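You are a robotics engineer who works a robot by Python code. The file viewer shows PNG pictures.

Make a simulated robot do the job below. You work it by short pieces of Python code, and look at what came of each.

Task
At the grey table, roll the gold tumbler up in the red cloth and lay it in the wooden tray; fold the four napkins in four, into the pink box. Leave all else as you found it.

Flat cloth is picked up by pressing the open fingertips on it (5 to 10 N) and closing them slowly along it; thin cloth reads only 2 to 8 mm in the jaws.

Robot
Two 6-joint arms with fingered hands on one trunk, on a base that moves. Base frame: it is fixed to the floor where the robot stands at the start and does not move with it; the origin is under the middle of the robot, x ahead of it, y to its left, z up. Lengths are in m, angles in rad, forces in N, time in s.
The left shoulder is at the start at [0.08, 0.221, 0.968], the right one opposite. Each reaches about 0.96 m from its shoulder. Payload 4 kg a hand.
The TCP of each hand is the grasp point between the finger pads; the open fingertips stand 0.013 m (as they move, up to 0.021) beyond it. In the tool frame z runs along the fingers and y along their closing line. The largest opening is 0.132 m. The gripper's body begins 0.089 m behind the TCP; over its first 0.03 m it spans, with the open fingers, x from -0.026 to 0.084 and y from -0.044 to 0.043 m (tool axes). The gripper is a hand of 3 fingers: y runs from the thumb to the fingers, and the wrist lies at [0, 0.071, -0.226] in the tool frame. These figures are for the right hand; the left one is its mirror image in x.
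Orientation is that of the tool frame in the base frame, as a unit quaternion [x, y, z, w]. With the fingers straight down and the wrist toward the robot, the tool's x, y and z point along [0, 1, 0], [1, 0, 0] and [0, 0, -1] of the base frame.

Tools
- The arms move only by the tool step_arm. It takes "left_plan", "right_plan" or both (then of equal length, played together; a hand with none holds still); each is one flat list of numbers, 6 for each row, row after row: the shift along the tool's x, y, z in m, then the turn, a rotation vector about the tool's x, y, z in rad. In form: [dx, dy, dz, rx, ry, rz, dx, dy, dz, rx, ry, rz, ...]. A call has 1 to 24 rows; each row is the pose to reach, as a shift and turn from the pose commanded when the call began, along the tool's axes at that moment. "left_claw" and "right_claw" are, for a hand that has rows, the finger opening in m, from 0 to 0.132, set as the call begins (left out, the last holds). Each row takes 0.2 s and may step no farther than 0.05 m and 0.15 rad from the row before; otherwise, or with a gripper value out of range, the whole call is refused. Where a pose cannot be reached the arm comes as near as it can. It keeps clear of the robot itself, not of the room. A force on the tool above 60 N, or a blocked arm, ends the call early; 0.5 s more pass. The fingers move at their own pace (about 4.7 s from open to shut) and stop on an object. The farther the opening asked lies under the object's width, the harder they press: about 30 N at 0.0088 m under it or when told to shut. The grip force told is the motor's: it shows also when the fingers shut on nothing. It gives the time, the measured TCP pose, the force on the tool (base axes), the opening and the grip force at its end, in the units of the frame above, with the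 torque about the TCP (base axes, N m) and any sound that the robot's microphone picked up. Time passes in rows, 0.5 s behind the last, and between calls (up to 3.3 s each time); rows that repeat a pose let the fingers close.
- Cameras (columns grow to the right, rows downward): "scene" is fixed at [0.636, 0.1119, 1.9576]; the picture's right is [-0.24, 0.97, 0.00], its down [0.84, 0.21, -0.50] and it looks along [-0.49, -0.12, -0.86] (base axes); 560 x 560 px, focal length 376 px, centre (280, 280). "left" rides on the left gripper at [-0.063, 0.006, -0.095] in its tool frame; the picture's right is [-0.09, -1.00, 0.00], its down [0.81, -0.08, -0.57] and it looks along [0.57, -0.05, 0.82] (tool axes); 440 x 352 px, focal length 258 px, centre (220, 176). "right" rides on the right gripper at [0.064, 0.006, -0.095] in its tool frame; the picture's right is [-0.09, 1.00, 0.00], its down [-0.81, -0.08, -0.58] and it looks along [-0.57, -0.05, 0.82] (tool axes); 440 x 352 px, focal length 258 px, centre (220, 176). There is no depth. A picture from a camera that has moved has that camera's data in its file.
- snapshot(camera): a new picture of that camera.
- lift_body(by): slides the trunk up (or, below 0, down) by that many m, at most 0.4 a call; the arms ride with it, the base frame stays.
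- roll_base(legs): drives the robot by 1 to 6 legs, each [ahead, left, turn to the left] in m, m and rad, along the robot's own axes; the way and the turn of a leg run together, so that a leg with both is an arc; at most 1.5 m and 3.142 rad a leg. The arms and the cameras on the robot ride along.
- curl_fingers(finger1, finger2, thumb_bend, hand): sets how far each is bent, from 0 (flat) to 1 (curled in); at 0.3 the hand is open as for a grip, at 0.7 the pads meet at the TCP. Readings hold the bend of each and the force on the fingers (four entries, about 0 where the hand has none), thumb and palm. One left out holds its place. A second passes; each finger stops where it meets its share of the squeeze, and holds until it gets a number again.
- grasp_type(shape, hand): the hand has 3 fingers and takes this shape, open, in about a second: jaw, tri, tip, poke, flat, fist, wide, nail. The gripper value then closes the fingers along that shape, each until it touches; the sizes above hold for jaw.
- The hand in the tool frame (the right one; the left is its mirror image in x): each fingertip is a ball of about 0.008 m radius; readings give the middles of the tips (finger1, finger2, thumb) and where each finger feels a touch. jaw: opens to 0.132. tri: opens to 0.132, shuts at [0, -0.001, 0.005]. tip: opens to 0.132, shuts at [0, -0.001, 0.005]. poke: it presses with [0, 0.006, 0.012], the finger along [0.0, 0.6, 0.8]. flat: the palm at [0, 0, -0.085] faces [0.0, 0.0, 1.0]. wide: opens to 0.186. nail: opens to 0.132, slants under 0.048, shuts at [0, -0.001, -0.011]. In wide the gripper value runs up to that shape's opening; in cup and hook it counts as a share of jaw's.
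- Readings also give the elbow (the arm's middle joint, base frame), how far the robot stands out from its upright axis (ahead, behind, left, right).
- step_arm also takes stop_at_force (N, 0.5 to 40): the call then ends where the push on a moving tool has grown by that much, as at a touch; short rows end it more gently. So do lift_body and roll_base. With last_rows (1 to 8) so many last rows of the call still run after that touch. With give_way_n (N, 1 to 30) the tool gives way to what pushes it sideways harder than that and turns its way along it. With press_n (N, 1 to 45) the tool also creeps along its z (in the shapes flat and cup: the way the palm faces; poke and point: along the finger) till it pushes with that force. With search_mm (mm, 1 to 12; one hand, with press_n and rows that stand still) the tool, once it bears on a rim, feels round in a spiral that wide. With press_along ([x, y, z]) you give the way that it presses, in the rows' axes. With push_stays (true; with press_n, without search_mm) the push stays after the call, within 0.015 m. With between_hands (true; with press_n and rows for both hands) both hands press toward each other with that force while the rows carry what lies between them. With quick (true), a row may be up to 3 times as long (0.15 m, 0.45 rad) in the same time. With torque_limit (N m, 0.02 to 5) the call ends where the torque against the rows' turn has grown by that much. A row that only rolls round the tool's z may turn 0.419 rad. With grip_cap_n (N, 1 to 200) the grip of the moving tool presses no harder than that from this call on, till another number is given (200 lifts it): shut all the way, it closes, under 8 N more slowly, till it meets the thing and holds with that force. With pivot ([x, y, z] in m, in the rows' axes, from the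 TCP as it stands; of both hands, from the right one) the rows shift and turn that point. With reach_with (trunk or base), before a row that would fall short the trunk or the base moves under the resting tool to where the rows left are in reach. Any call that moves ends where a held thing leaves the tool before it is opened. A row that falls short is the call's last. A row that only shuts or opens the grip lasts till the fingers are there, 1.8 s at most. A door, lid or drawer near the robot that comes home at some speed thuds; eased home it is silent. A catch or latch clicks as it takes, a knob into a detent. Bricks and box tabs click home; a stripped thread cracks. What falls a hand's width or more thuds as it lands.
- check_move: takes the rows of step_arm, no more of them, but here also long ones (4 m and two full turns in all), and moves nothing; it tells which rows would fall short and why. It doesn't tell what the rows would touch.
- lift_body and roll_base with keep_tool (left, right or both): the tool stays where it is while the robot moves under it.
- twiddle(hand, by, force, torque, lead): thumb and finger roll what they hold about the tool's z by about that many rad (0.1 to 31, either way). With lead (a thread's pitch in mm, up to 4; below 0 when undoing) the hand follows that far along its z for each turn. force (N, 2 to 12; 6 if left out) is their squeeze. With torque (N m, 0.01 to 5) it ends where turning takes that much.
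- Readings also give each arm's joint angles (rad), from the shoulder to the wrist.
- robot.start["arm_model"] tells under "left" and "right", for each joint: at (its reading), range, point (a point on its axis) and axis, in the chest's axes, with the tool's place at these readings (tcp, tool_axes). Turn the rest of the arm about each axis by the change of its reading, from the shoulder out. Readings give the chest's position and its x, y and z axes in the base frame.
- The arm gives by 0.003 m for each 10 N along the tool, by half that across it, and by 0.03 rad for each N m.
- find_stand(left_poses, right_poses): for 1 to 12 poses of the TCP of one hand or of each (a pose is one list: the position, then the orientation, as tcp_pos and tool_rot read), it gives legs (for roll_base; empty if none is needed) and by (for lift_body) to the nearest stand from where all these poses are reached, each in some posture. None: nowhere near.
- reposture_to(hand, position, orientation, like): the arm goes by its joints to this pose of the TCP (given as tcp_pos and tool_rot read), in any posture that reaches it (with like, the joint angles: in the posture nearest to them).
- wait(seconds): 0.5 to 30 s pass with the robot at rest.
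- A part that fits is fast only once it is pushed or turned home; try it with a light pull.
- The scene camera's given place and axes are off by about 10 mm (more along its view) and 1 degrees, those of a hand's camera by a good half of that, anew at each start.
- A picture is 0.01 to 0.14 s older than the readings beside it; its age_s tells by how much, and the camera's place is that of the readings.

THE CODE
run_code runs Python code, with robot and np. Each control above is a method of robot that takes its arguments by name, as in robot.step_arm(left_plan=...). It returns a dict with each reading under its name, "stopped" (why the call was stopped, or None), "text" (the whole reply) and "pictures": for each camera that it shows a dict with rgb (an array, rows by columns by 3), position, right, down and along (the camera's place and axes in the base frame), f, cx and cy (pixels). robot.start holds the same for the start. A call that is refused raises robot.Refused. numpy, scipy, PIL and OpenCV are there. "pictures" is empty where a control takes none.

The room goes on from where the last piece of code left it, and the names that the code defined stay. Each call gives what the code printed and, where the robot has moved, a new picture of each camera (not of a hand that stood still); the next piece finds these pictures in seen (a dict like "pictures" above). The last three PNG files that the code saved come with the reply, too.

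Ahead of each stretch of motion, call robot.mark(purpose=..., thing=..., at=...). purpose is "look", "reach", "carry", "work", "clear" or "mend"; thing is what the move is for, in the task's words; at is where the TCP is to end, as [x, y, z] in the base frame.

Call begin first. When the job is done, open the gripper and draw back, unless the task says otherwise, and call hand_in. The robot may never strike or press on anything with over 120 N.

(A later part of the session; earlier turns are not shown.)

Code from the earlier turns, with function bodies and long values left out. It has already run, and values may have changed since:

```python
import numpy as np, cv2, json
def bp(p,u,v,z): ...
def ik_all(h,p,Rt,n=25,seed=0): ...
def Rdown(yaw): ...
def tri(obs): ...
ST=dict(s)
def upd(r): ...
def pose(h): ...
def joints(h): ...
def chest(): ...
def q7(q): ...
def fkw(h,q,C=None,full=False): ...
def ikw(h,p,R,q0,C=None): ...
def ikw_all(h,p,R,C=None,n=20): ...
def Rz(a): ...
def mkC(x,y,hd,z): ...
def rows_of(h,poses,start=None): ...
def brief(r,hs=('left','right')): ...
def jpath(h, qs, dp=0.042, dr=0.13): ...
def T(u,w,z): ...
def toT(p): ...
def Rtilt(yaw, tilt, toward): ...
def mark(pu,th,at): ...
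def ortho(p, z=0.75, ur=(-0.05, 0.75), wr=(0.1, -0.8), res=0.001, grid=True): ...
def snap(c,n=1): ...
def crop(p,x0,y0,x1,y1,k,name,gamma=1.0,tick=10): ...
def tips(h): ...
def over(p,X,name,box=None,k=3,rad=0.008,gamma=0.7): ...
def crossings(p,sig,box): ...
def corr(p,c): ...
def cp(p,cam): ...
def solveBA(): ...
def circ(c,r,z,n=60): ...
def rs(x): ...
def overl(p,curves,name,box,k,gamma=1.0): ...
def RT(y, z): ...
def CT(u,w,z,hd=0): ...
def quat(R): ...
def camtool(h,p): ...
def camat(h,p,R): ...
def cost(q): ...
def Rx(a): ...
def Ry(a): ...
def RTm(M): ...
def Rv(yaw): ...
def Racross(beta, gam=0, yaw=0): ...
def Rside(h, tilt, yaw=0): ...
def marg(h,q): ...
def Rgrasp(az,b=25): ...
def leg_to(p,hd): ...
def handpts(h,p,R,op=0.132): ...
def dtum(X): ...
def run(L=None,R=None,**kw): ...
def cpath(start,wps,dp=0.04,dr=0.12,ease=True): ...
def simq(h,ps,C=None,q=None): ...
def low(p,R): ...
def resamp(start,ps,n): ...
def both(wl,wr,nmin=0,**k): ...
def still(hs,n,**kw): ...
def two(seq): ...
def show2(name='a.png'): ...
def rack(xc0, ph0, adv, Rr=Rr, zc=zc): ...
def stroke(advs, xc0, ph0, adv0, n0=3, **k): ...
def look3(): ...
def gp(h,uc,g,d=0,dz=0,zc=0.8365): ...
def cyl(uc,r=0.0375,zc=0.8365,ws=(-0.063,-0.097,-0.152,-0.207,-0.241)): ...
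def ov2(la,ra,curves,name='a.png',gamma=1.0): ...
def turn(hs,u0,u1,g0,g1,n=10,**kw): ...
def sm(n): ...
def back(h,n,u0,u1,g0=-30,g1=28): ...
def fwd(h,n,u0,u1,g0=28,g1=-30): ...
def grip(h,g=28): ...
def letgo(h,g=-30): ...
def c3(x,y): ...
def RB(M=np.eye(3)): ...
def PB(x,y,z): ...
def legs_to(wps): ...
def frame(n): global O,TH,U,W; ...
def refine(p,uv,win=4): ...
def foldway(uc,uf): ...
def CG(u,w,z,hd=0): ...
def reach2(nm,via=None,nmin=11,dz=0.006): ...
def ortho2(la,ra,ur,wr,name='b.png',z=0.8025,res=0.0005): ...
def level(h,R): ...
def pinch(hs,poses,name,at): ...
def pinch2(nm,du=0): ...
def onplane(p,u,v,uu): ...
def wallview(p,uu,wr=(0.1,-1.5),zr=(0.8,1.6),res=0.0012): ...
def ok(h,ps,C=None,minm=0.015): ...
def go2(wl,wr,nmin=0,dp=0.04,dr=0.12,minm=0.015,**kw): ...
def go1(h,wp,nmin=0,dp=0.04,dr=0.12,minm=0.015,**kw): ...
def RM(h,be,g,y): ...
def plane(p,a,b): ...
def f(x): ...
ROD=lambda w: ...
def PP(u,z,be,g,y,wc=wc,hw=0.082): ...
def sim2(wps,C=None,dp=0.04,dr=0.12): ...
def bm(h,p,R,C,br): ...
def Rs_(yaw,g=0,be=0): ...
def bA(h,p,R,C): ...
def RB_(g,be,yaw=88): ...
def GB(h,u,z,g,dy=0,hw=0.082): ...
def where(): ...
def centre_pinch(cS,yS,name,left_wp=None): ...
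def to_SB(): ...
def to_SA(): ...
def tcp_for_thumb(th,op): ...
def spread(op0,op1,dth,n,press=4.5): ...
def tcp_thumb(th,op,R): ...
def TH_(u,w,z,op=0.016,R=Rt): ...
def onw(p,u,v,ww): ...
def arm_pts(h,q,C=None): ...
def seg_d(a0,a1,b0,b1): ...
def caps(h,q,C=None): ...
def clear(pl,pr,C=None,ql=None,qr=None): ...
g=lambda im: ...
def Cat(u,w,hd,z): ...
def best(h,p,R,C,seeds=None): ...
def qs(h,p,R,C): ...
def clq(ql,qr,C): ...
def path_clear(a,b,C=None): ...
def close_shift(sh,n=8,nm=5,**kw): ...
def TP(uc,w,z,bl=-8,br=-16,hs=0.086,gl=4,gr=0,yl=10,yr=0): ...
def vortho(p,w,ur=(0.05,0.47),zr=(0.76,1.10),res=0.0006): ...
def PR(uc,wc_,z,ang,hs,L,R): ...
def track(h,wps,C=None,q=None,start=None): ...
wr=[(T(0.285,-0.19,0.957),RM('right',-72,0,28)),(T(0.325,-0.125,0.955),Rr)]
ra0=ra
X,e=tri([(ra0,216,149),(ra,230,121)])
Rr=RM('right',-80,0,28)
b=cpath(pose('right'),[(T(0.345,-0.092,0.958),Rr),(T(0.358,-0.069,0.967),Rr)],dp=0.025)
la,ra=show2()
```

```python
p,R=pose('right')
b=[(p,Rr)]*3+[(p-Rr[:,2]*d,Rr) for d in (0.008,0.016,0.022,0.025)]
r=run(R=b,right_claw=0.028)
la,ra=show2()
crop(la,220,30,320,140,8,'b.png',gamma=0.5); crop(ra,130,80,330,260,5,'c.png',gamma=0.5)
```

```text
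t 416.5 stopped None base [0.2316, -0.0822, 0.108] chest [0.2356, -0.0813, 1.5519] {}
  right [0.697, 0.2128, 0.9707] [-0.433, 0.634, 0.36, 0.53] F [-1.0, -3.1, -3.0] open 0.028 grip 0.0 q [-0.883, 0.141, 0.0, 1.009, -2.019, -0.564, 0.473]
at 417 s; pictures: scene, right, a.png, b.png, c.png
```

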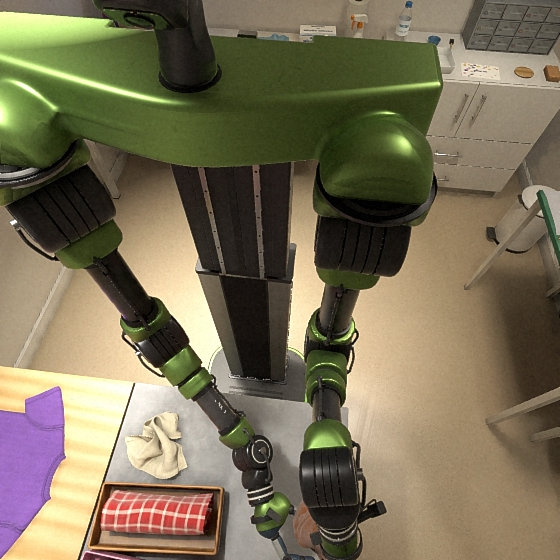

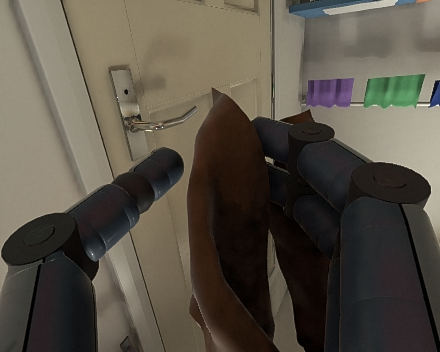

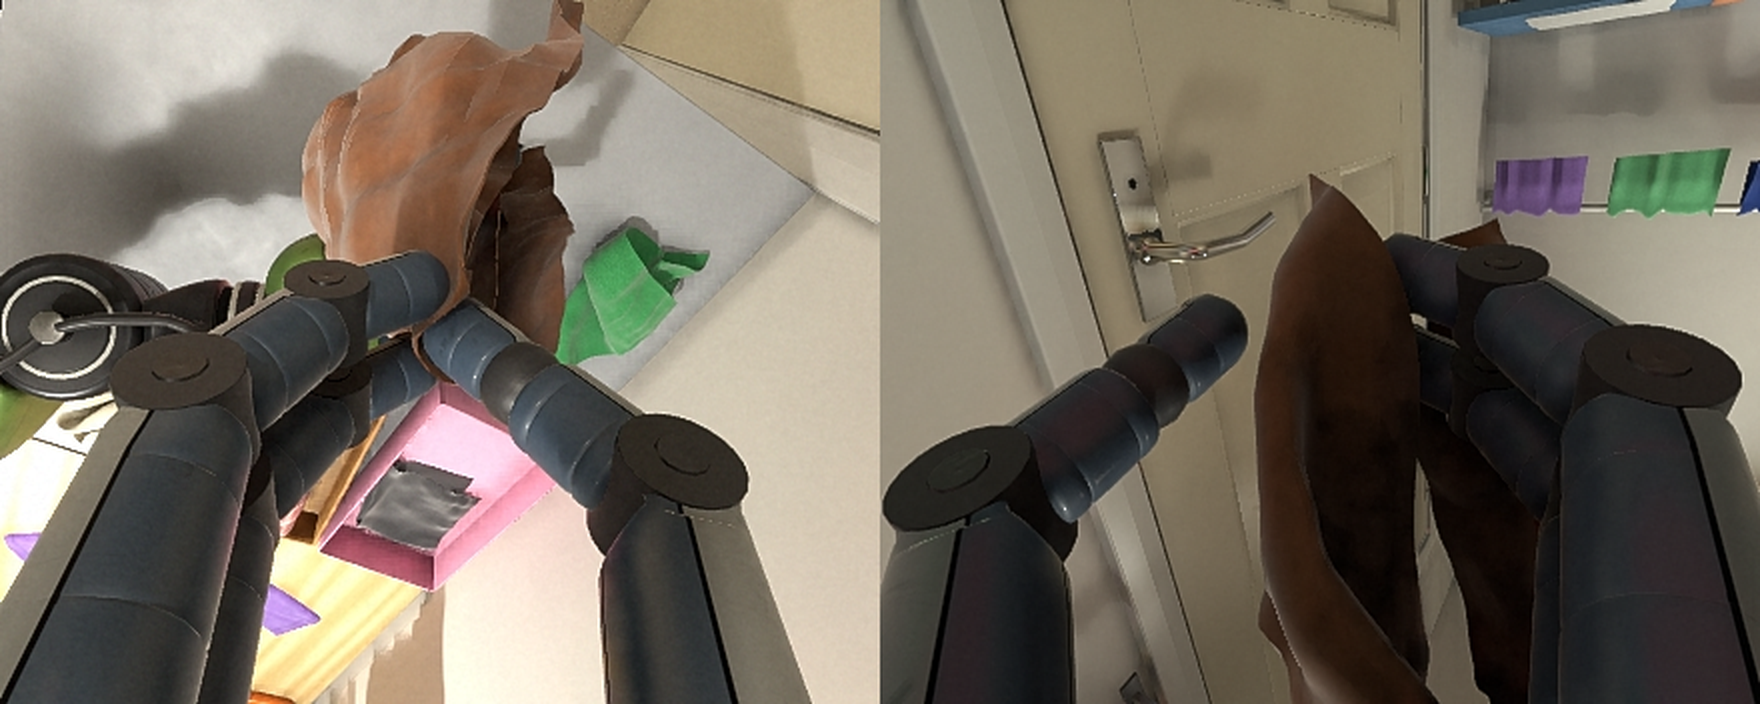

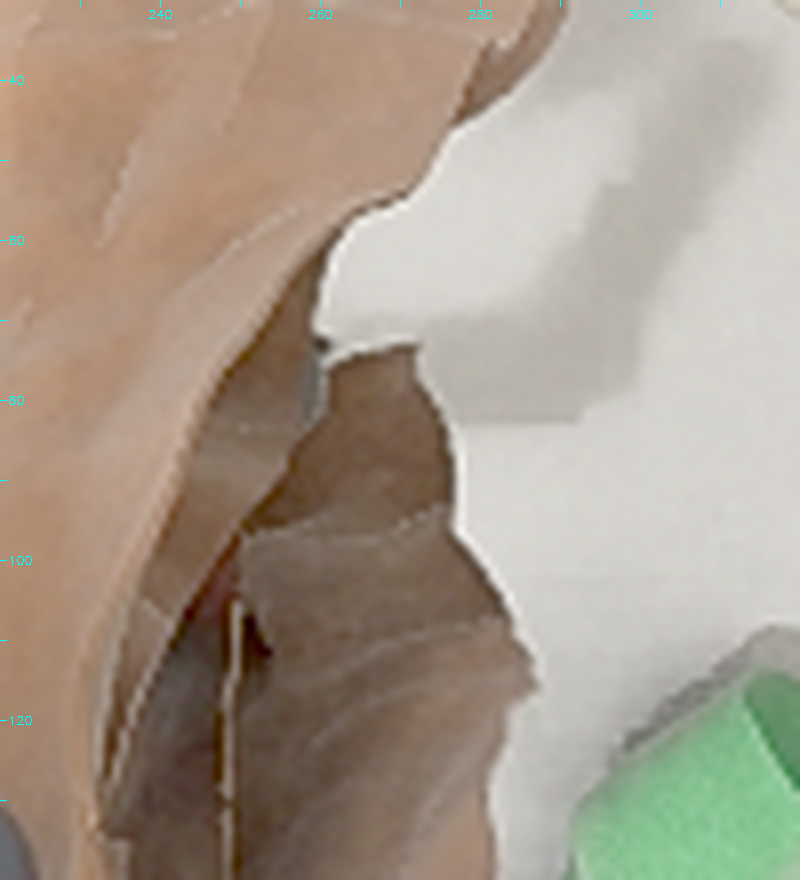

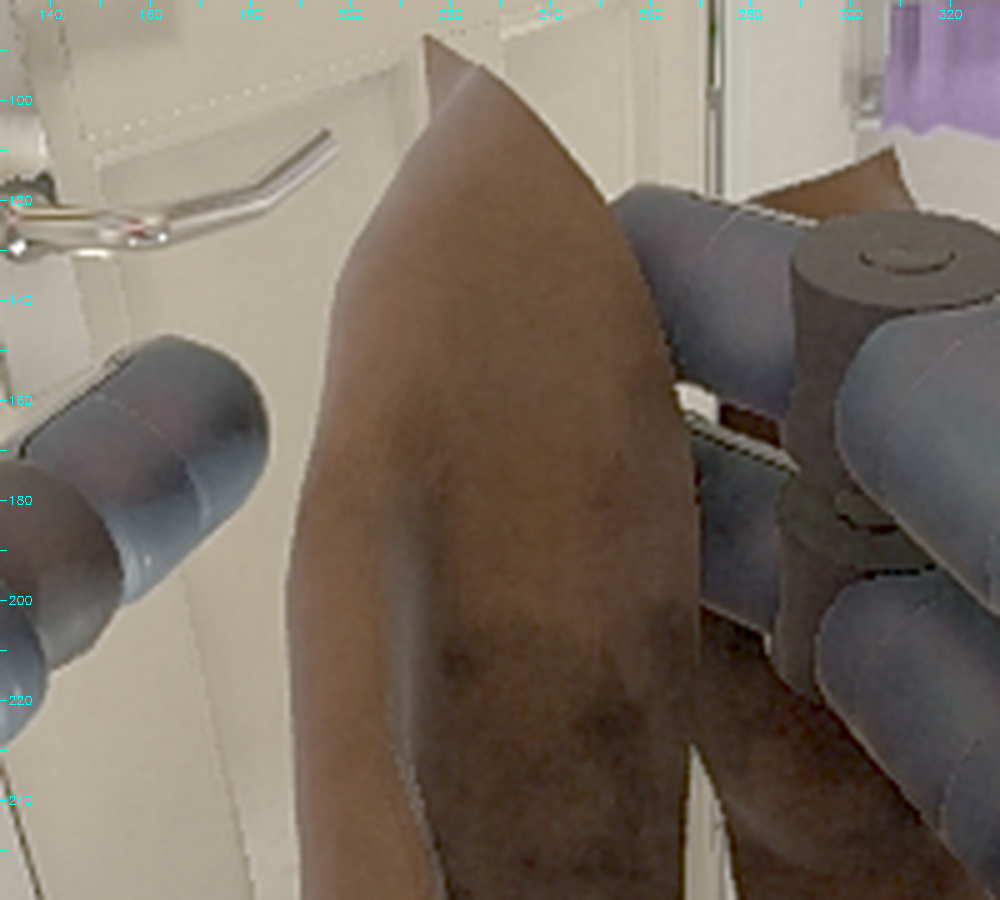

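```python
p,R=pose('right')
for l_,r_ in [((271.5,73),(216,88)),((276,93),(197,140)),((262,77),(240,104)),((250,97),(268,180)),((287,115),(188,200)),((287,115),(192,300))]:
    X,e=tri([(la,*l_),(ra,*r_)]); print(toT(X).round(3),(R.T@(X-p)).round(3),e)
```

```text
[ 0.356 -0.066  0.941] [0.025 0.003 0.032] [[0.5, 1.2], [2.5, -1.1]]
[ 0.365 -0.076  0.965] [ 0.002 -0.01   0.023] [[0.1, 0.4], [0.7, -0.4]]
[ 0.345 -0.071  0.948] [0.019 0.011 0.02 ] [[-0.8, -1.6], [-3.9, 1.6]]
[ 0.332 -0.086  0.981] [-0.01   0.016 -0.004] [[-3.3, -6.6], [-15.3, 6.2]]
[ 0.375 -0.081  1.   ] [-0.033 -0.021  0.016] [[-0.0, -0.8], [-1.1, 0.8]]
[ 0.361 -0.086  1.05 ] [-0.08  -0.011 -0.003] [[-4.2, 20.2], [19.4, -21.7]]
at 417 s; pictures: none, as the robot has not moved
```

```python
p,R=pose('right')
b=[(p+Rr[:,2]*d+Rr[:,0]*0.004*min(1,d/0.009),Rr) for d in (0.005,0.009,0.009,0.009,0.009,0.009,0.009,0.009)]
r=run(R=b,right_claw=0.0,grip_cap_n=10); print(ST['right_fingertips'])
la,ra=show2()
```

```text
t 418.8 stopped None base [0.2316, -0.0822, 0.108] chest [0.2356, -0.0812, 1.5519] {}
  right [0.7, 0.2209, 0.9657] [-0.43, 0.634, 0.363, 0.531] F [-0.7, -3.5, -2.9] open 0.0 grip 10.1 q [-0.887, 0.18, 0.0, 0.935, -2.066, -0.581, 0.538]
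[[0.0122, 0.0043, 0.0058], [-0.0119, 0.0046, 0.0052], [0.0001, -0.0063, 0.0049]]
at 419 s; pictures: scene, right, a.png
```

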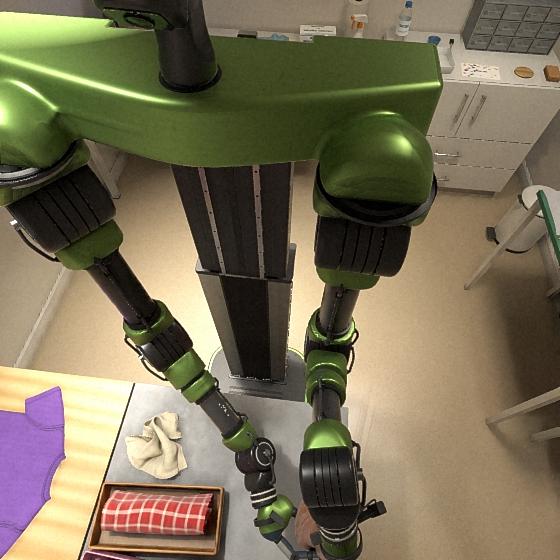

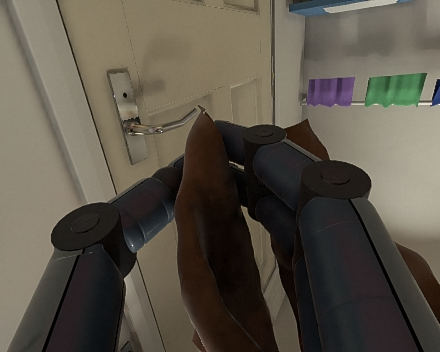

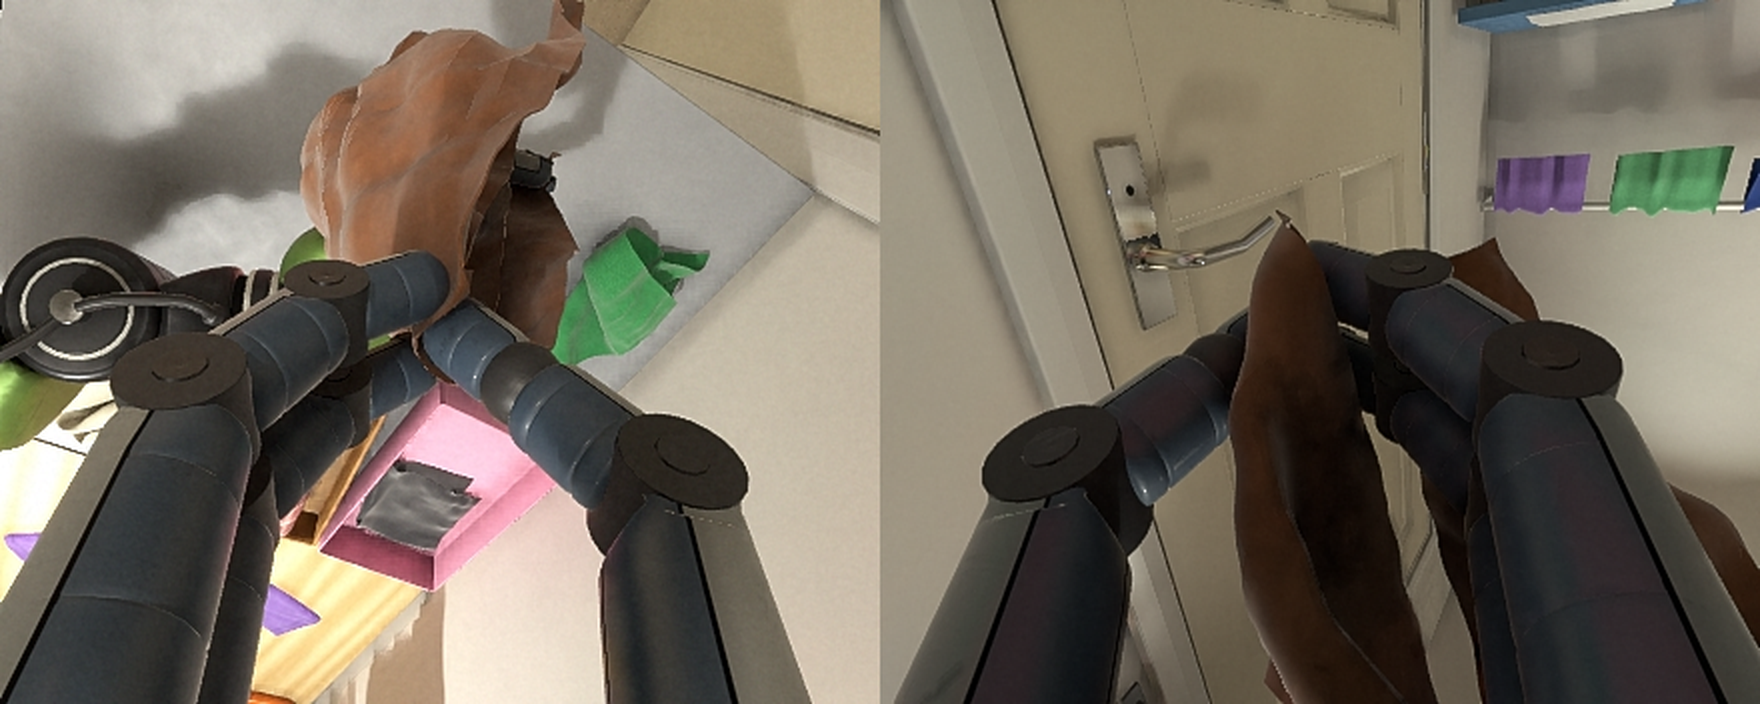

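```python
wl=[(T(0.295,-0.08,1.14),RM('left',0,0,24)),(T(0.28,-0.06,1.10),RM('left',-4,0,30))]
wr=[(T(0.345,-0.15,1.0),RM('right',-62,0,32)),(T(0.315,-0.22,1.07),RM('right',-25,0,16))]
a,b=both(wl,wr,dp=0.03)
print(path_clear(a,b),[round(float(np.linalg.norm(x[0]-y[0])),3) for x,y in zip(a,b)]); assert ok('left',a) and ok('right',b)
mark('mend','brown napkin',wr[-1][0])
r=run(L=a,R=b)
la,ra=show2()
```

```text
[0.11  0.098 0.09  0.087 0.089 0.094 0.1   0.102 0.101 0.1  ] [0.177, 0.167, 0.161, 0.158, 0.157, 0.159, 0.161, 0.164, 0.166, 0.167]
left n 10 err 0.0000 margin 0.19 maxdq 0.03 qend [ 0.11 -0.18  2.31 -0.22 -1.46 -2.75]
right n 10 err 0.0000 margin 0.66 maxdq 0.45 qend [-0.73  0.05  1.91 -0.4  -1.26 -1.99]
t 421.4 stopped None base [0.2316, -0.0822, 0.108] chest [0.2354, -0.0814, 1.5519] {}
  left [0.6275, 0.236, 1.1004] [0.891, -0.452, 0.03, 0.015] F [0.7, -0.7, 0.3] open 0.0 grip 9.8 q [0.103, -0.185, 0.0, 2.318, -0.216, -1.459, -2.752]
  right [0.6805, 0.0813, 1.07] [-0.632, 0.744, 0.141, 0.166] F [-0.1, -1.9, -1.1] open 0.0 grip 9.7 q [-0.737, 0.049, 0.0, 1.913, -0.401, -1.258, -1.986]
at 422 s; pictures: scene, right, left, a.png
```

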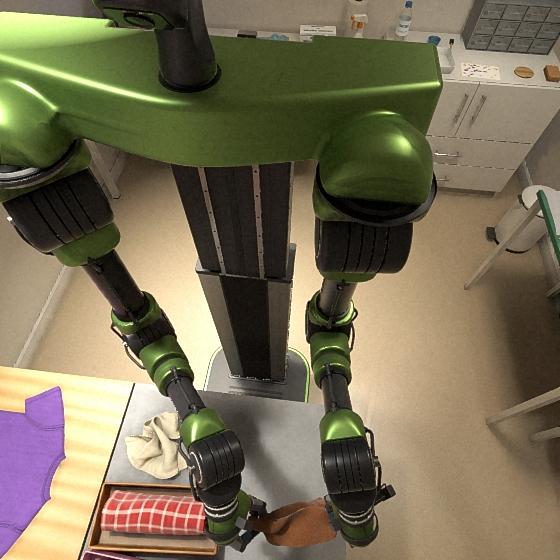

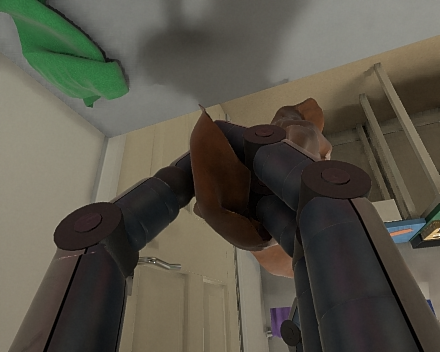

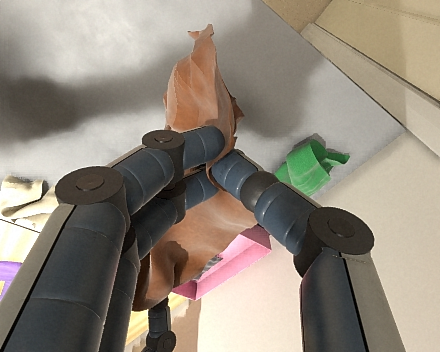

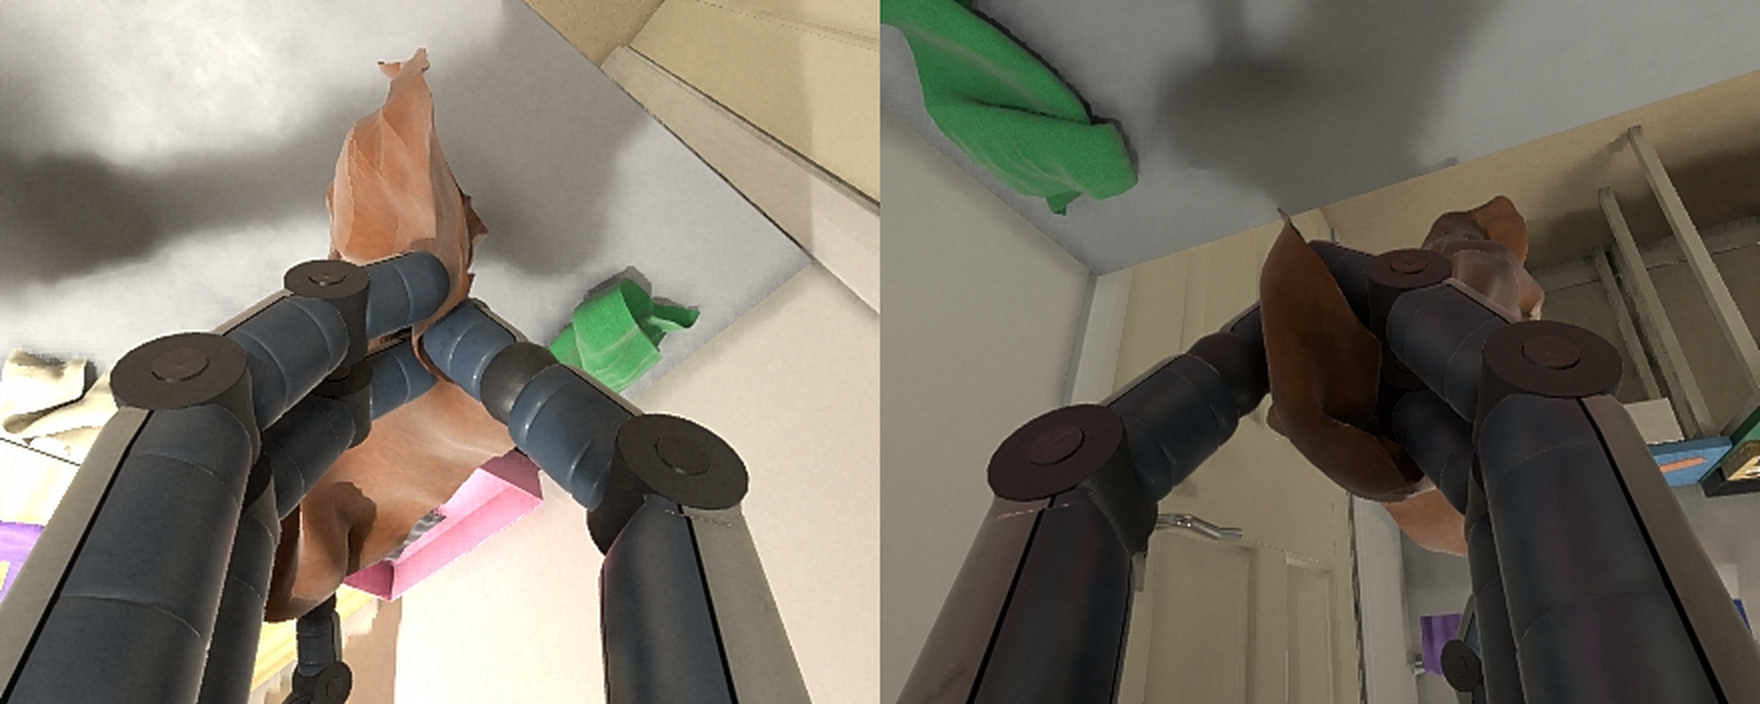

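```python
for (u,w,z) in ((0.24,-0.10,0.975),(0.28,-0.2,0.94),(0.2,-0.2,0.94),(0.33,-0.2,0.94)):
  print(u,w,z)
  for be in (-45,-60,-75):
    print('  ',be,[(y,track('left',[(T(u,w,z),RM('left',be,0,y))])[:2]) for y in (20,35,50,65,80)])
print(track('right',[(T(0.30,-0.24,1.16),RM('right',0,0,10))]))
```

```text
0.24 -0.1 0.975
   -45 [(20, (-1, 1.04)), (35, (-1, 0.78)), (50, (0.26, 0.48)), (65, (0.25, 0.5)), (80, (0.25, 0.88))]
   -60 [(20, (-1, 1.09)), (35, (-1, 0.88)), (50, (-1, 0.55)), (65, (0.25, 0.07)), (80, (0.24, 0.58))]
   -75 [(20, (-1, 1.12)), (35, (-1, 0.94)), (50, (-1, 0.68)), (65, (-1, 0.28)), (80, (0.23, 0.29))]
0.28 -0.2 0.94
   -45 [(20, (-1, 0.63)), (35, (0.27, 0.4)), (50, (0.27, 0.52)), (65, (0.27, 0.87)), (80, (0.26, 1.08))]
   -60 [(20, (-1, 0.75)), (35, (-1, 0.37)), (50, (0.26, 0.18)), (65, (0.26, 0.59)), (80, (0.26, 0.87))]
   -75 [(20, (-1, 0.85)), (35, (-1, 0.55)), (50, (-1, 0.16)), (65, (0.25, 0.34)), (80, (0.25, 0.65))]
0.2 -0.2 0.94
   -45 [(20, (-1, 0.65)), (35, (0.25, 0.3)), (50, (0.25, 0.56)), (65, (0.25, 0.88)), (80, (0.25, 1.07))]
   -60 [(20, (-1, 0.84)), (35, (-1, 0.49)), (50, (0.25, 0.17)), (65, (0.24, 0.6)), (80, (0.24, 0.86))]
   -75 [(20, (-1, 0.93)), (35, (-1, 0.67)), (50, (-1, 0.26)), (65, (0.24, 0.31)), (80, (0.23, 0.65))]
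0.33 -0.2 0.94
   -45 [(20, (-1, 0.63)), (35, (0.29, 0.44)), (50, (0.28, 0.53)), (65, (0.27, 0.85)), (80, (0.27, 1.08))]
   -60 [(20, (-1, 0.7)), (35, (-1, 0.33)), (50, (0.27, 0.17)), (65, (0.27, 0.58)), (80, (0.26, 0.87))]
   -75 [(20, (-1, 0.8)), (35, (-1, 0.49)), (50, (-1, 0.07)), (65, (0.26, 0.34)), (80, (0.26, 0.65))]
(0.24, 1.35, array([-0.8285,  0.3031,  1.9277, -0.5834, -1.7685, -2.3965]))
at 422 s; pictures: none, as the robot has not moved
```

```python
wl=[(T(0.265,-0.045,1.11),RM('left',-8,0,34)),(T(0.18,-0.06,1.05),RM('left',-30,0,52)),(T(0.16,-0.11,0.985),RM('left',-50,0,64))]
wr=[(T(0.315,-0.225,1.10),RM('right',-18,0,14)),(T(0.32,-0.235,1.15),RM('right',-2,0,8))]
a,b=both(wl,wr,dp=0.03)
a=[pose('left')]*2+a; b=[pose('right')]*2+b
print(path_clear(a,b)); assert ok('left',a) and ok('right',b)
mark('mend','brown napkin',wr[-1][0])
r=run(L=a,R=b,left_claw=0.04)
la,ra=show2(); sc=cp(snap('scene',3),'scene'); crop(sc,180,400,380,560,4,'c.png',gamma=0.7)
```

```text
[0.1   0.1   0.118 0.125 0.135 0.149 0.163 0.175 0.189 0.202 0.209]
left n 11 err 0.0000 margin 0.12 maxdq 0.73 qend [ 0.31 -0.88  2.1  -0.38 -0.18 -1.66]
right n 11 err 0.0000 margin 0.32 maxdq 0.08 qend [-0.79  0.31  1.88 -0.52 -1.69 -2.4 ]
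t 424.4 stopped None base [0.2316, -0.0823, 0.108] chest [0.2348, -0.0814, 1.5519] {}
  left [0.5718, 0.2428, 1.0945] [0.924, -0.352, 0.141, 0.044] F [0.7, -0.1, 0.2] open 0.0395 grip 0.1 q [0.319, -0.431, 0.0, 2.45, -0.061, -1.255, -2.627]
  right [0.6812, 0.0747, 1.1057] [-0.656, 0.741, 0.091, 0.11] F [0.1, -1.4, -0.9] open 0.0 grip 10.5 q [-0.759, 0.147, 0.0, 1.941, -0.442, -1.463, -2.14]
at 426 s; pictures: scene, right, left, a.png, c.png
```

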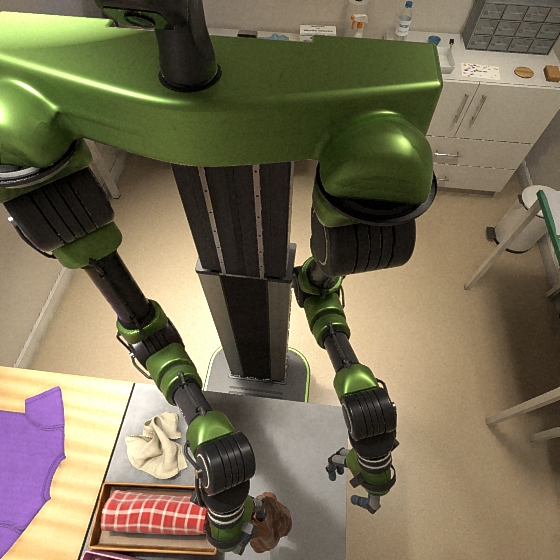

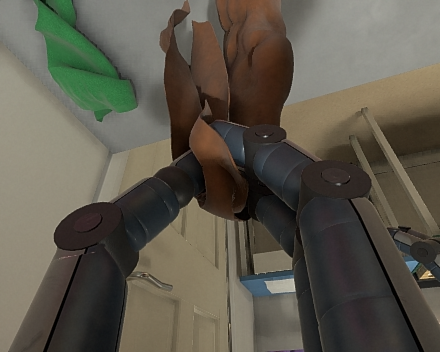

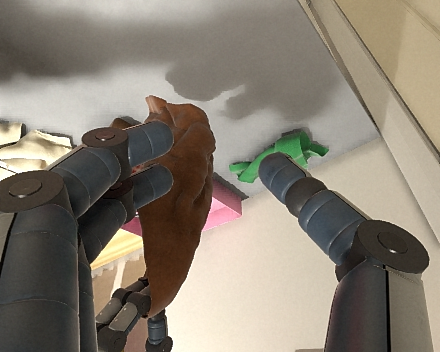

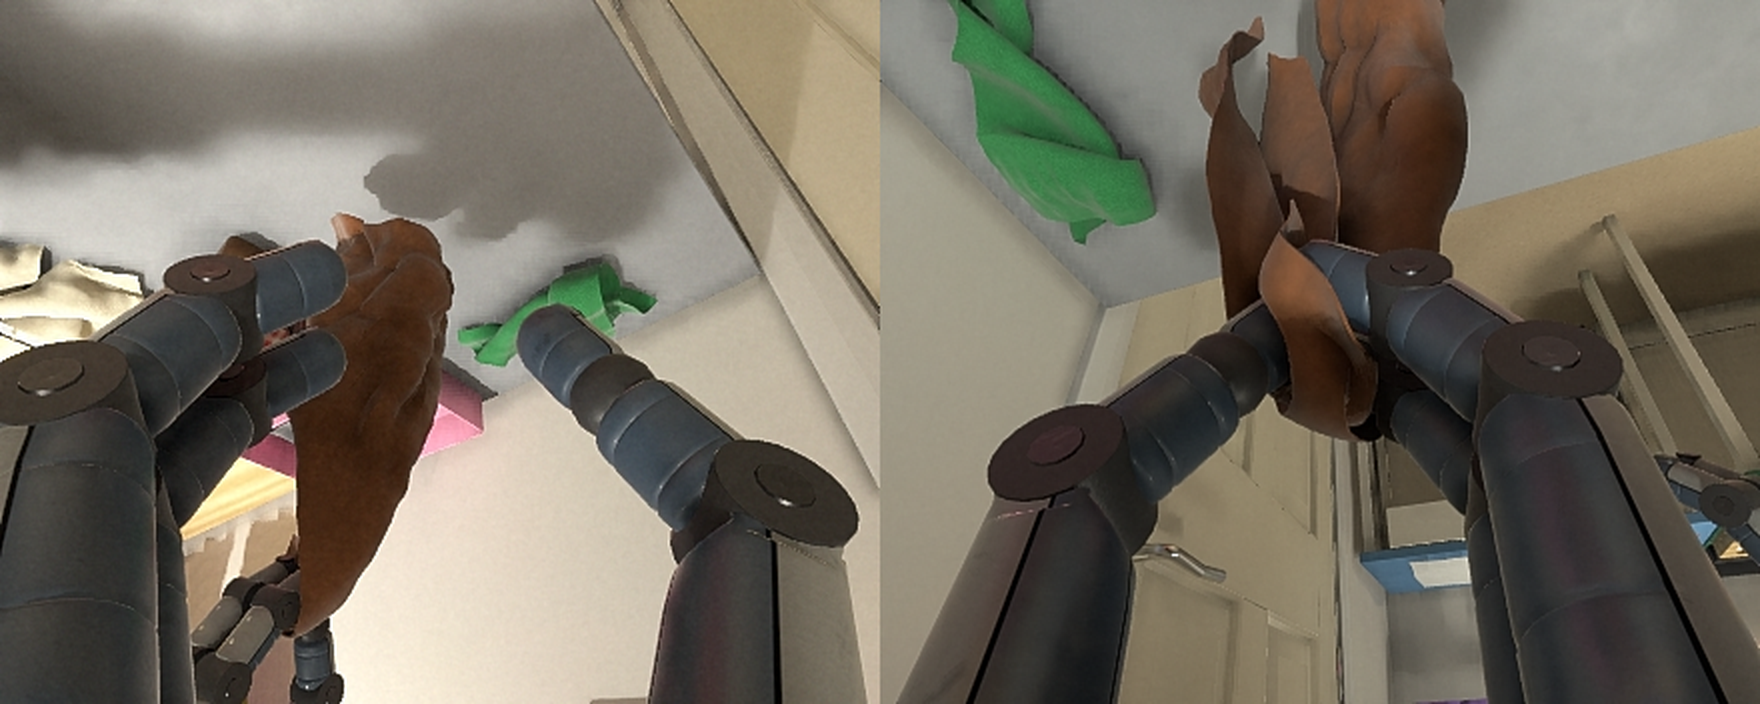

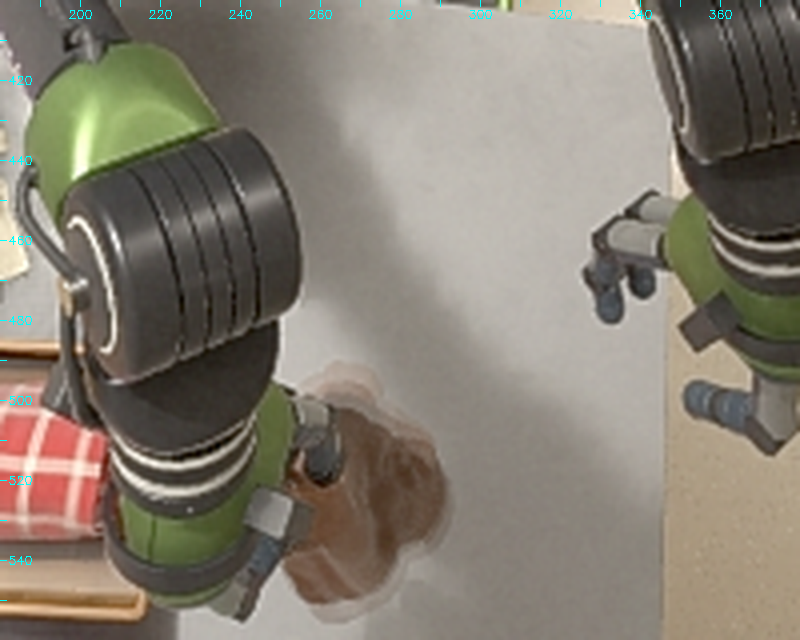

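```python
print([l for l in r['text'].split('\n') if 'reach' in l or 'short' in l or 'row' in l])
where()
la,ra=show2(); sc=cp(snap('scene'),'scene'); crop(sc,180,400,380,560,4,'c.png',gamma=0.7)
crop(ra,130,0,330,200,5,'b.png',gamma=0.6)
```

```text
["left hand out of reach, approached as far as the arm can: row 5 (row 5: the arm would meet the robot's body; short by 0.011 m and 0.052 rad)"]
stand [-0.1498 -0.3311] -0.38 chest z 1.552 [[0.2254, -0.0471, 1.0945], [0.3148, -0.2266, 1.1057]]
at 429 s; pictures: a.png, c.png, b.png
```

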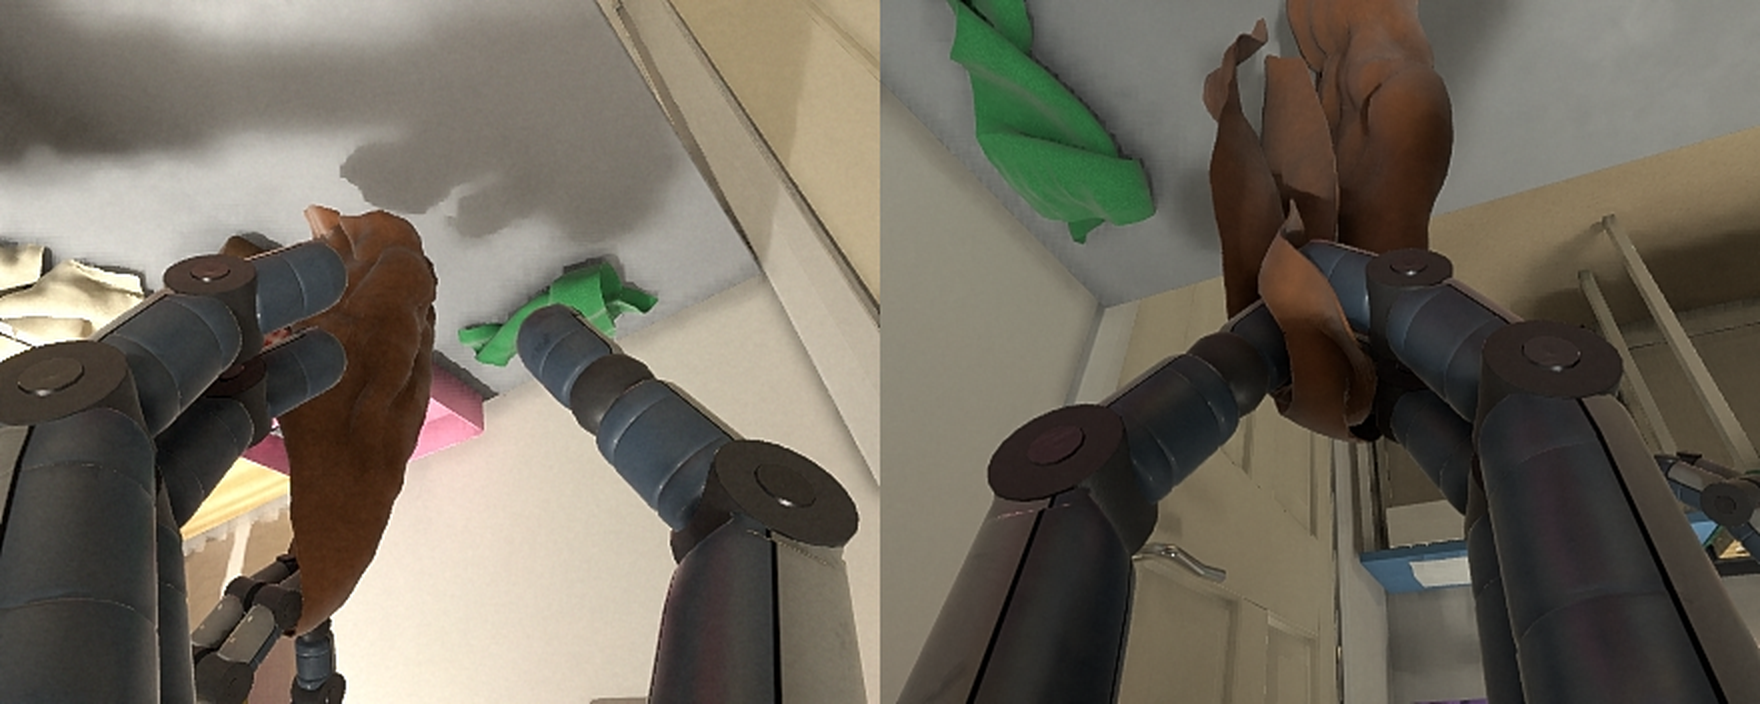

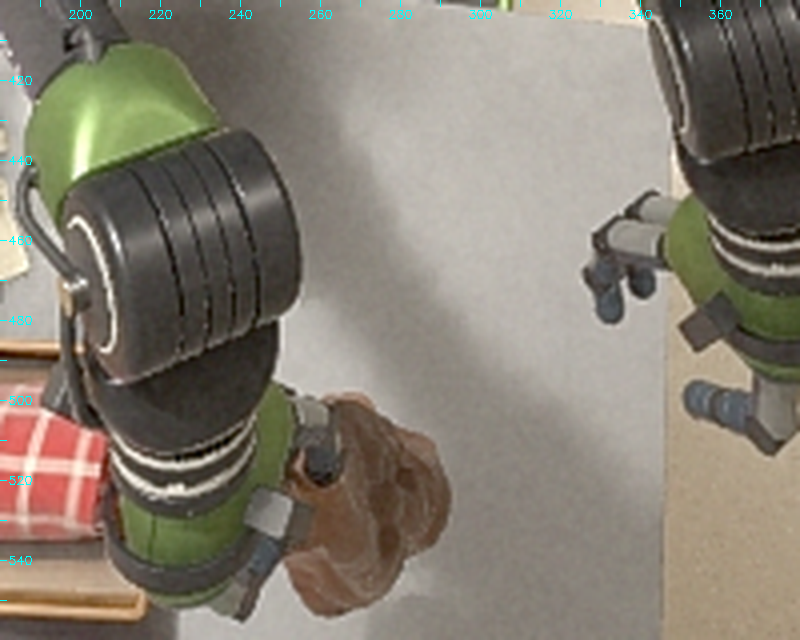

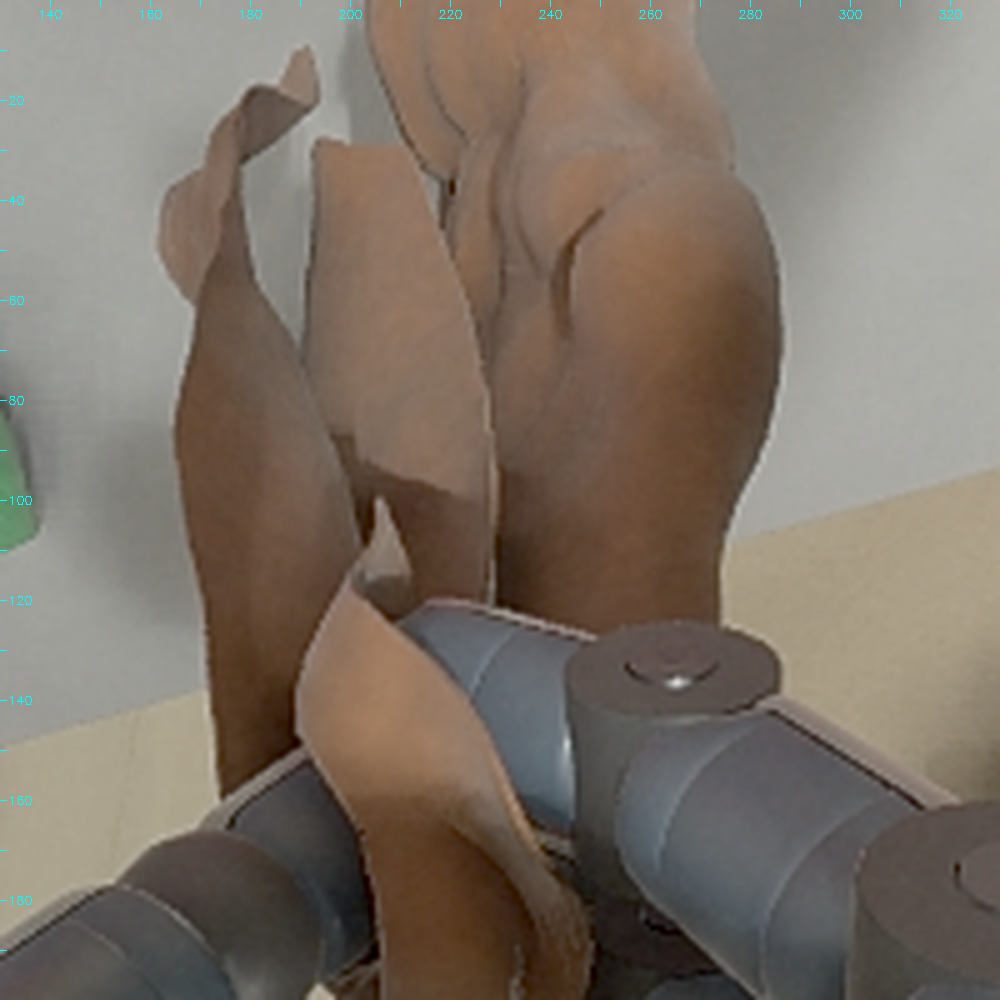

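```python
for px in [(191,9),(193,28),(212,28),(178,40),(229,100),(200,100)]:
    print(px,[toT(bp(ra,*px,z)).round(3).tolist() for z in (0.88,0.92)])
for (u,w,z) in ((0.40,-0.22,1.12),(0.35,-0.22,1.12),(0.40,-0.28,1.12)):
    print(u,w,z,[((be,g_,y),track('right',[(T(u,w,z),RM('right',be,g_,y))])[0]) for be,g_ in ((-16,0),(0,0),(0,-15),(0,15),(15,0)) for y in (70,100)])
for (u,w,z) in ((0.28,-0.22,0.92),(0.38,-0.22,0.92)):
    print(u,w,z,[((be,y),track('left',[(T(0.28,-0.09,1.05),RM('left',-15,0,45)),(T(u,w,z),RM('left',be,0,y))])[:2]) for be in (-50,-65,-80) for y in (65,80,95)])
```

```text
(191, 9) [[0.342, -0.22, 0.88], [0.335, -0.232, 0.92]]
(193, 28) [[0.347, -0.202, 0.88], [0.339, -0.217, 0.92]]
(212, 28) [[0.328, -0.196, 0.88], [0.322, -0.211, 0.92]]
(178, 40) [[0.368, -0.196, 0.88], [0.357, -0.211, 0.92]]
(229, 100) [[0.338, -0.102, 0.88], [0.331, -0.129, 0.92]]
(200, 100) [[0.375, -0.115, 0.88], [0.363, -0.141, 0.92]]
0.4 -0.22 1.12 [((-16, 0, 70), 0.08), ((-16, 0, 100), -1), ((0, 0, 70), -1), ((0, 0, 100), -1), ((0, -15, 70), -1), ((0, -15, 100), -1), ((0, 15, 70), -1), ((0, 15, 100), -1), ((15, 0, 70), -1), ((15, 0, 100), -1)]
0.35 -0.22 1.12 [((-16, 0, 70), -1), ((-16, 0, 100), -1), ((0, 0, 70), -1), ((0, 0, 100), -1), ((0, -15, 70), -1), ((0, -15, 100), -1), ((0, 15, 70), -1), ((0, 15, 100), -1), ((15, 0, 70), -1), ((15, 0, 100), -1)]
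0.4 -0.28 1.12 [((-16, 0, 70), 0.09), ((-16, 0, 100), -1), ((0, 0, 70), -1), ((0, 0, 100), -1), ((0, -15, 70), -1), ((0, -15, 100), -1), ((0, 15, 70), -1), ((0, 15, 100), -1), ((15, 0, 70), -1), ((15, 0, 100), -1)]
0.28 -0.22 0.92 [((-50, 65), (0.19, 0.82)), ((-50, 80), (0.19, 1.02)), ((-50, 95), (0.19, 1.12)), ((-65, 65), (0.19, 0.62)), ((-65, 80), (0.19, 0.87)), ((-65, 95), (0.19, 1.02)), ((-80, 65), (0.19, 0.47)), ((-80, 80), (0.19, 0.74)), ((-80, 95), (0.19, 0.91))]
0.38 -0.22 0.92 [((-50, 65), (0.19, 0.76)), ((-50, 80), (0.19, 1.02)), ((-50, 95), (0.19, 1.14)), ((-65, 65), (0.19, 0.57)), ((-65, 80), (0.19, 0.85)), ((-65, 95), (0.19, 1.02)), ((-80, 65), (0.19, 0.43)), ((-80, 80), (0.19, 0.72)), ((-80, 95), (0.19, 0.9))]
at 429 s; pictures: none, as the robot has not moved
```

```python
for (u,w,z) in ((0.38,-0.22,1.13),(0.38,-0.17,1.13)):
    print(u,w,z,[((be,g_,y),track('right',[(T(u,w,z),RM('right',be,g_,y))])[0]) for be,g_ in ((-25,0),(-35,0),(-45,0),(-25,-15),(-35,-15),(-25,15)) for y in (85,100,115)])
qr=track('right',[(T(0.38,-0.2,1.13),RM('right',-35,0,100))])[2]
for u in (0.27,0.39):
  for be in (-65,-80):
    ql=track('left',[(T(0.28,-0.09,1.05),RM('left',-15,0,45)),(T(u,-0.21,0.93),RM('left',be,0,80))])[2]
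    print(u,be,round(clq(ql,qr,chest()),3),ql.round(2))
```

```text
0.38 -0.22 1.13 [((-25, 0, 85), -1), ((-25, 0, 100), -1), ((-25, 0, 115), -1), ((-35, 0, 85), 0.03), ((-35, 0, 100), -1), ((-35, 0, 115), -1), ((-45, 0, 85), 0.12), ((-45, 0, 100), -1), ((-45, 0, 115), -1), ((-25, -15, 85), 0.0), ((-25, -15, 100), -1), ((-25, -15, 115), -1), ((-35, -15, 85), 0.09), ((-35, -15, 100), -1), ((-35, -15, 115), -1), ((-25, 15, 85), -1), ((-25, 15, 100), -1), ((-25, 15, 115), -1)]
0.38 -0.17 1.13 [((-25, 0, 85), -1), ((-25, 0, 100), -1), ((-25, 0, 115), -1), ((-35, 0, 85), 0.02), ((-35, 0, 100), -1), ((-35, 0, 115), -1), ((-45, 0, 85), 0.1), ((-45, 0, 100), -1), ((-45, 0, 115), -1), ((-25, -15, 85), 0.01), ((-25, -15, 100), -1), ((-25, -15, 115), -1), ((-35, -15, 85), 0.09), ((-35, -15, 100), -1), ((-35, -15, 115), -1), ((-25, 15, 85), -1), ((-25, 15, 100), -1), ((-25, 15, 115), -1)]
0.27 -65 0.129 [-0.82 -0.42  1.59 -1.32 -1.29  0.05]
0.27 -80 0.187 [-0.88 -0.36  1.35 -1.54 -1.37  0.45]
0.39 -65 0.11 [-0.5  -0.18  1.41 -1.39 -1.01 -0.08]
0.39 -80 0.146 [-0.52 -0.14  1.17 -1.72 -1.06  0.42]
at 429 s; pictures: none, as the robot has not moved
```

```python
def chk(a=None,b=None):
    kw={}
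    if a: kw['left_plan']=rows_of('left',a)
    if b: kw['right_plan']=rows_of('right',b)
    t=robot.check_move(**kw)['text']; print(t[:600]); return t
wl=[(T(0.245,-0.07,1.04),RM('left',-20,0,52)),(T(0.245,-0.13,0.96),RM('left',-48,0,76)),(T(0.26,-0.19,0.925),RM('left',-74,0,92))]
wr=[(T(0.345,-0.21,1.13),RM('right',-28,-4,48)),(T(0.37,-0.19,1.135),RM('right',-44,-8,85))]
a,b=both(wl,wr,dp=0.03,dr=0.10)
print(path_clear(a,b)); assert ok('left',a) and ok('right',b)
t=chk(a,b)
```

```text
[0.116 0.108 0.107 0.105 0.107 0.114 0.123 0.13  0.126 0.125 0.12  0.119 0.122 0.13  0.135]
left n 15 err 0.0000 margin 0.19 maxdq 0.28 qend [-0.95 -0.33  1.4  -1.32 -1.58  0.34]
right n 15 err 0.0000 margin 0.11 maxdq 0.10 qend [-0.96  0.32  1.65 -0.94 -1.9  -0.72]
every row is in reach
left fingertips at the last pose, as now bent (base frame): [[0.628, 0.076, 0.913], [0.634, 0.077, 0.936], [0.622, 0.133, 0.924]]
right fingertips at the last pose, as now bent (base frame): [[0.726, 0.123, 1.123], [0.744, 0.126, 1.139], [0.736, 0.114, 1.13]]
at 429 s; pictures: scene
```

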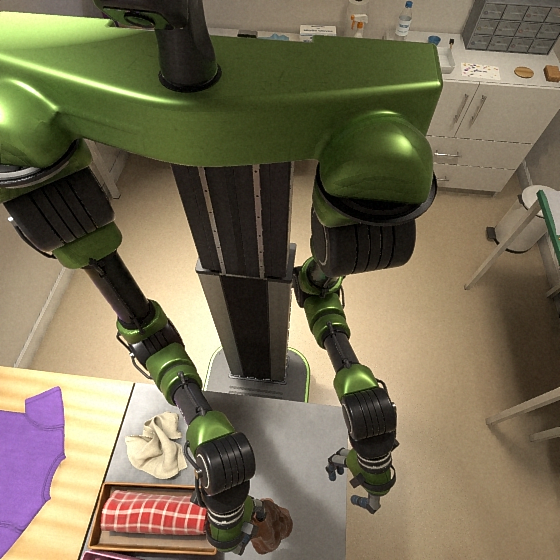

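```python
mark('mend','brown napkin',wl[-1][0])
r=run(L=a,R=b,left_claw=0.026)
print([l for l in r['text'].split('\n') if 'short' in l])
la,ra=show2()
```

```text
t 433.5 stopped None base [0.2316, -0.0823, 0.108] chest [0.235, -0.0809, 1.5519] {}
  left [0.6221, 0.1031, 0.9256] [0.797, 0.06, 0.6, -0.043] F [0.8, 0.6, 0.2] open 0.0258 grip 0.1 q [-0.956, -0.337, 0.0, 1.41, -1.316, -1.588, 0.333]
  right [0.7313, 0.1179, 1.1346] [-0.07, 0.924, 0.103, 0.362] F [-1.1, -0.2, -1.4] open 0.0 grip 10.2 q [-0.962, 0.318, 0.0, 1.656, -0.944, -1.904, -0.731]
[]
at 434 s; pictures: scene, right, left, a.png
```

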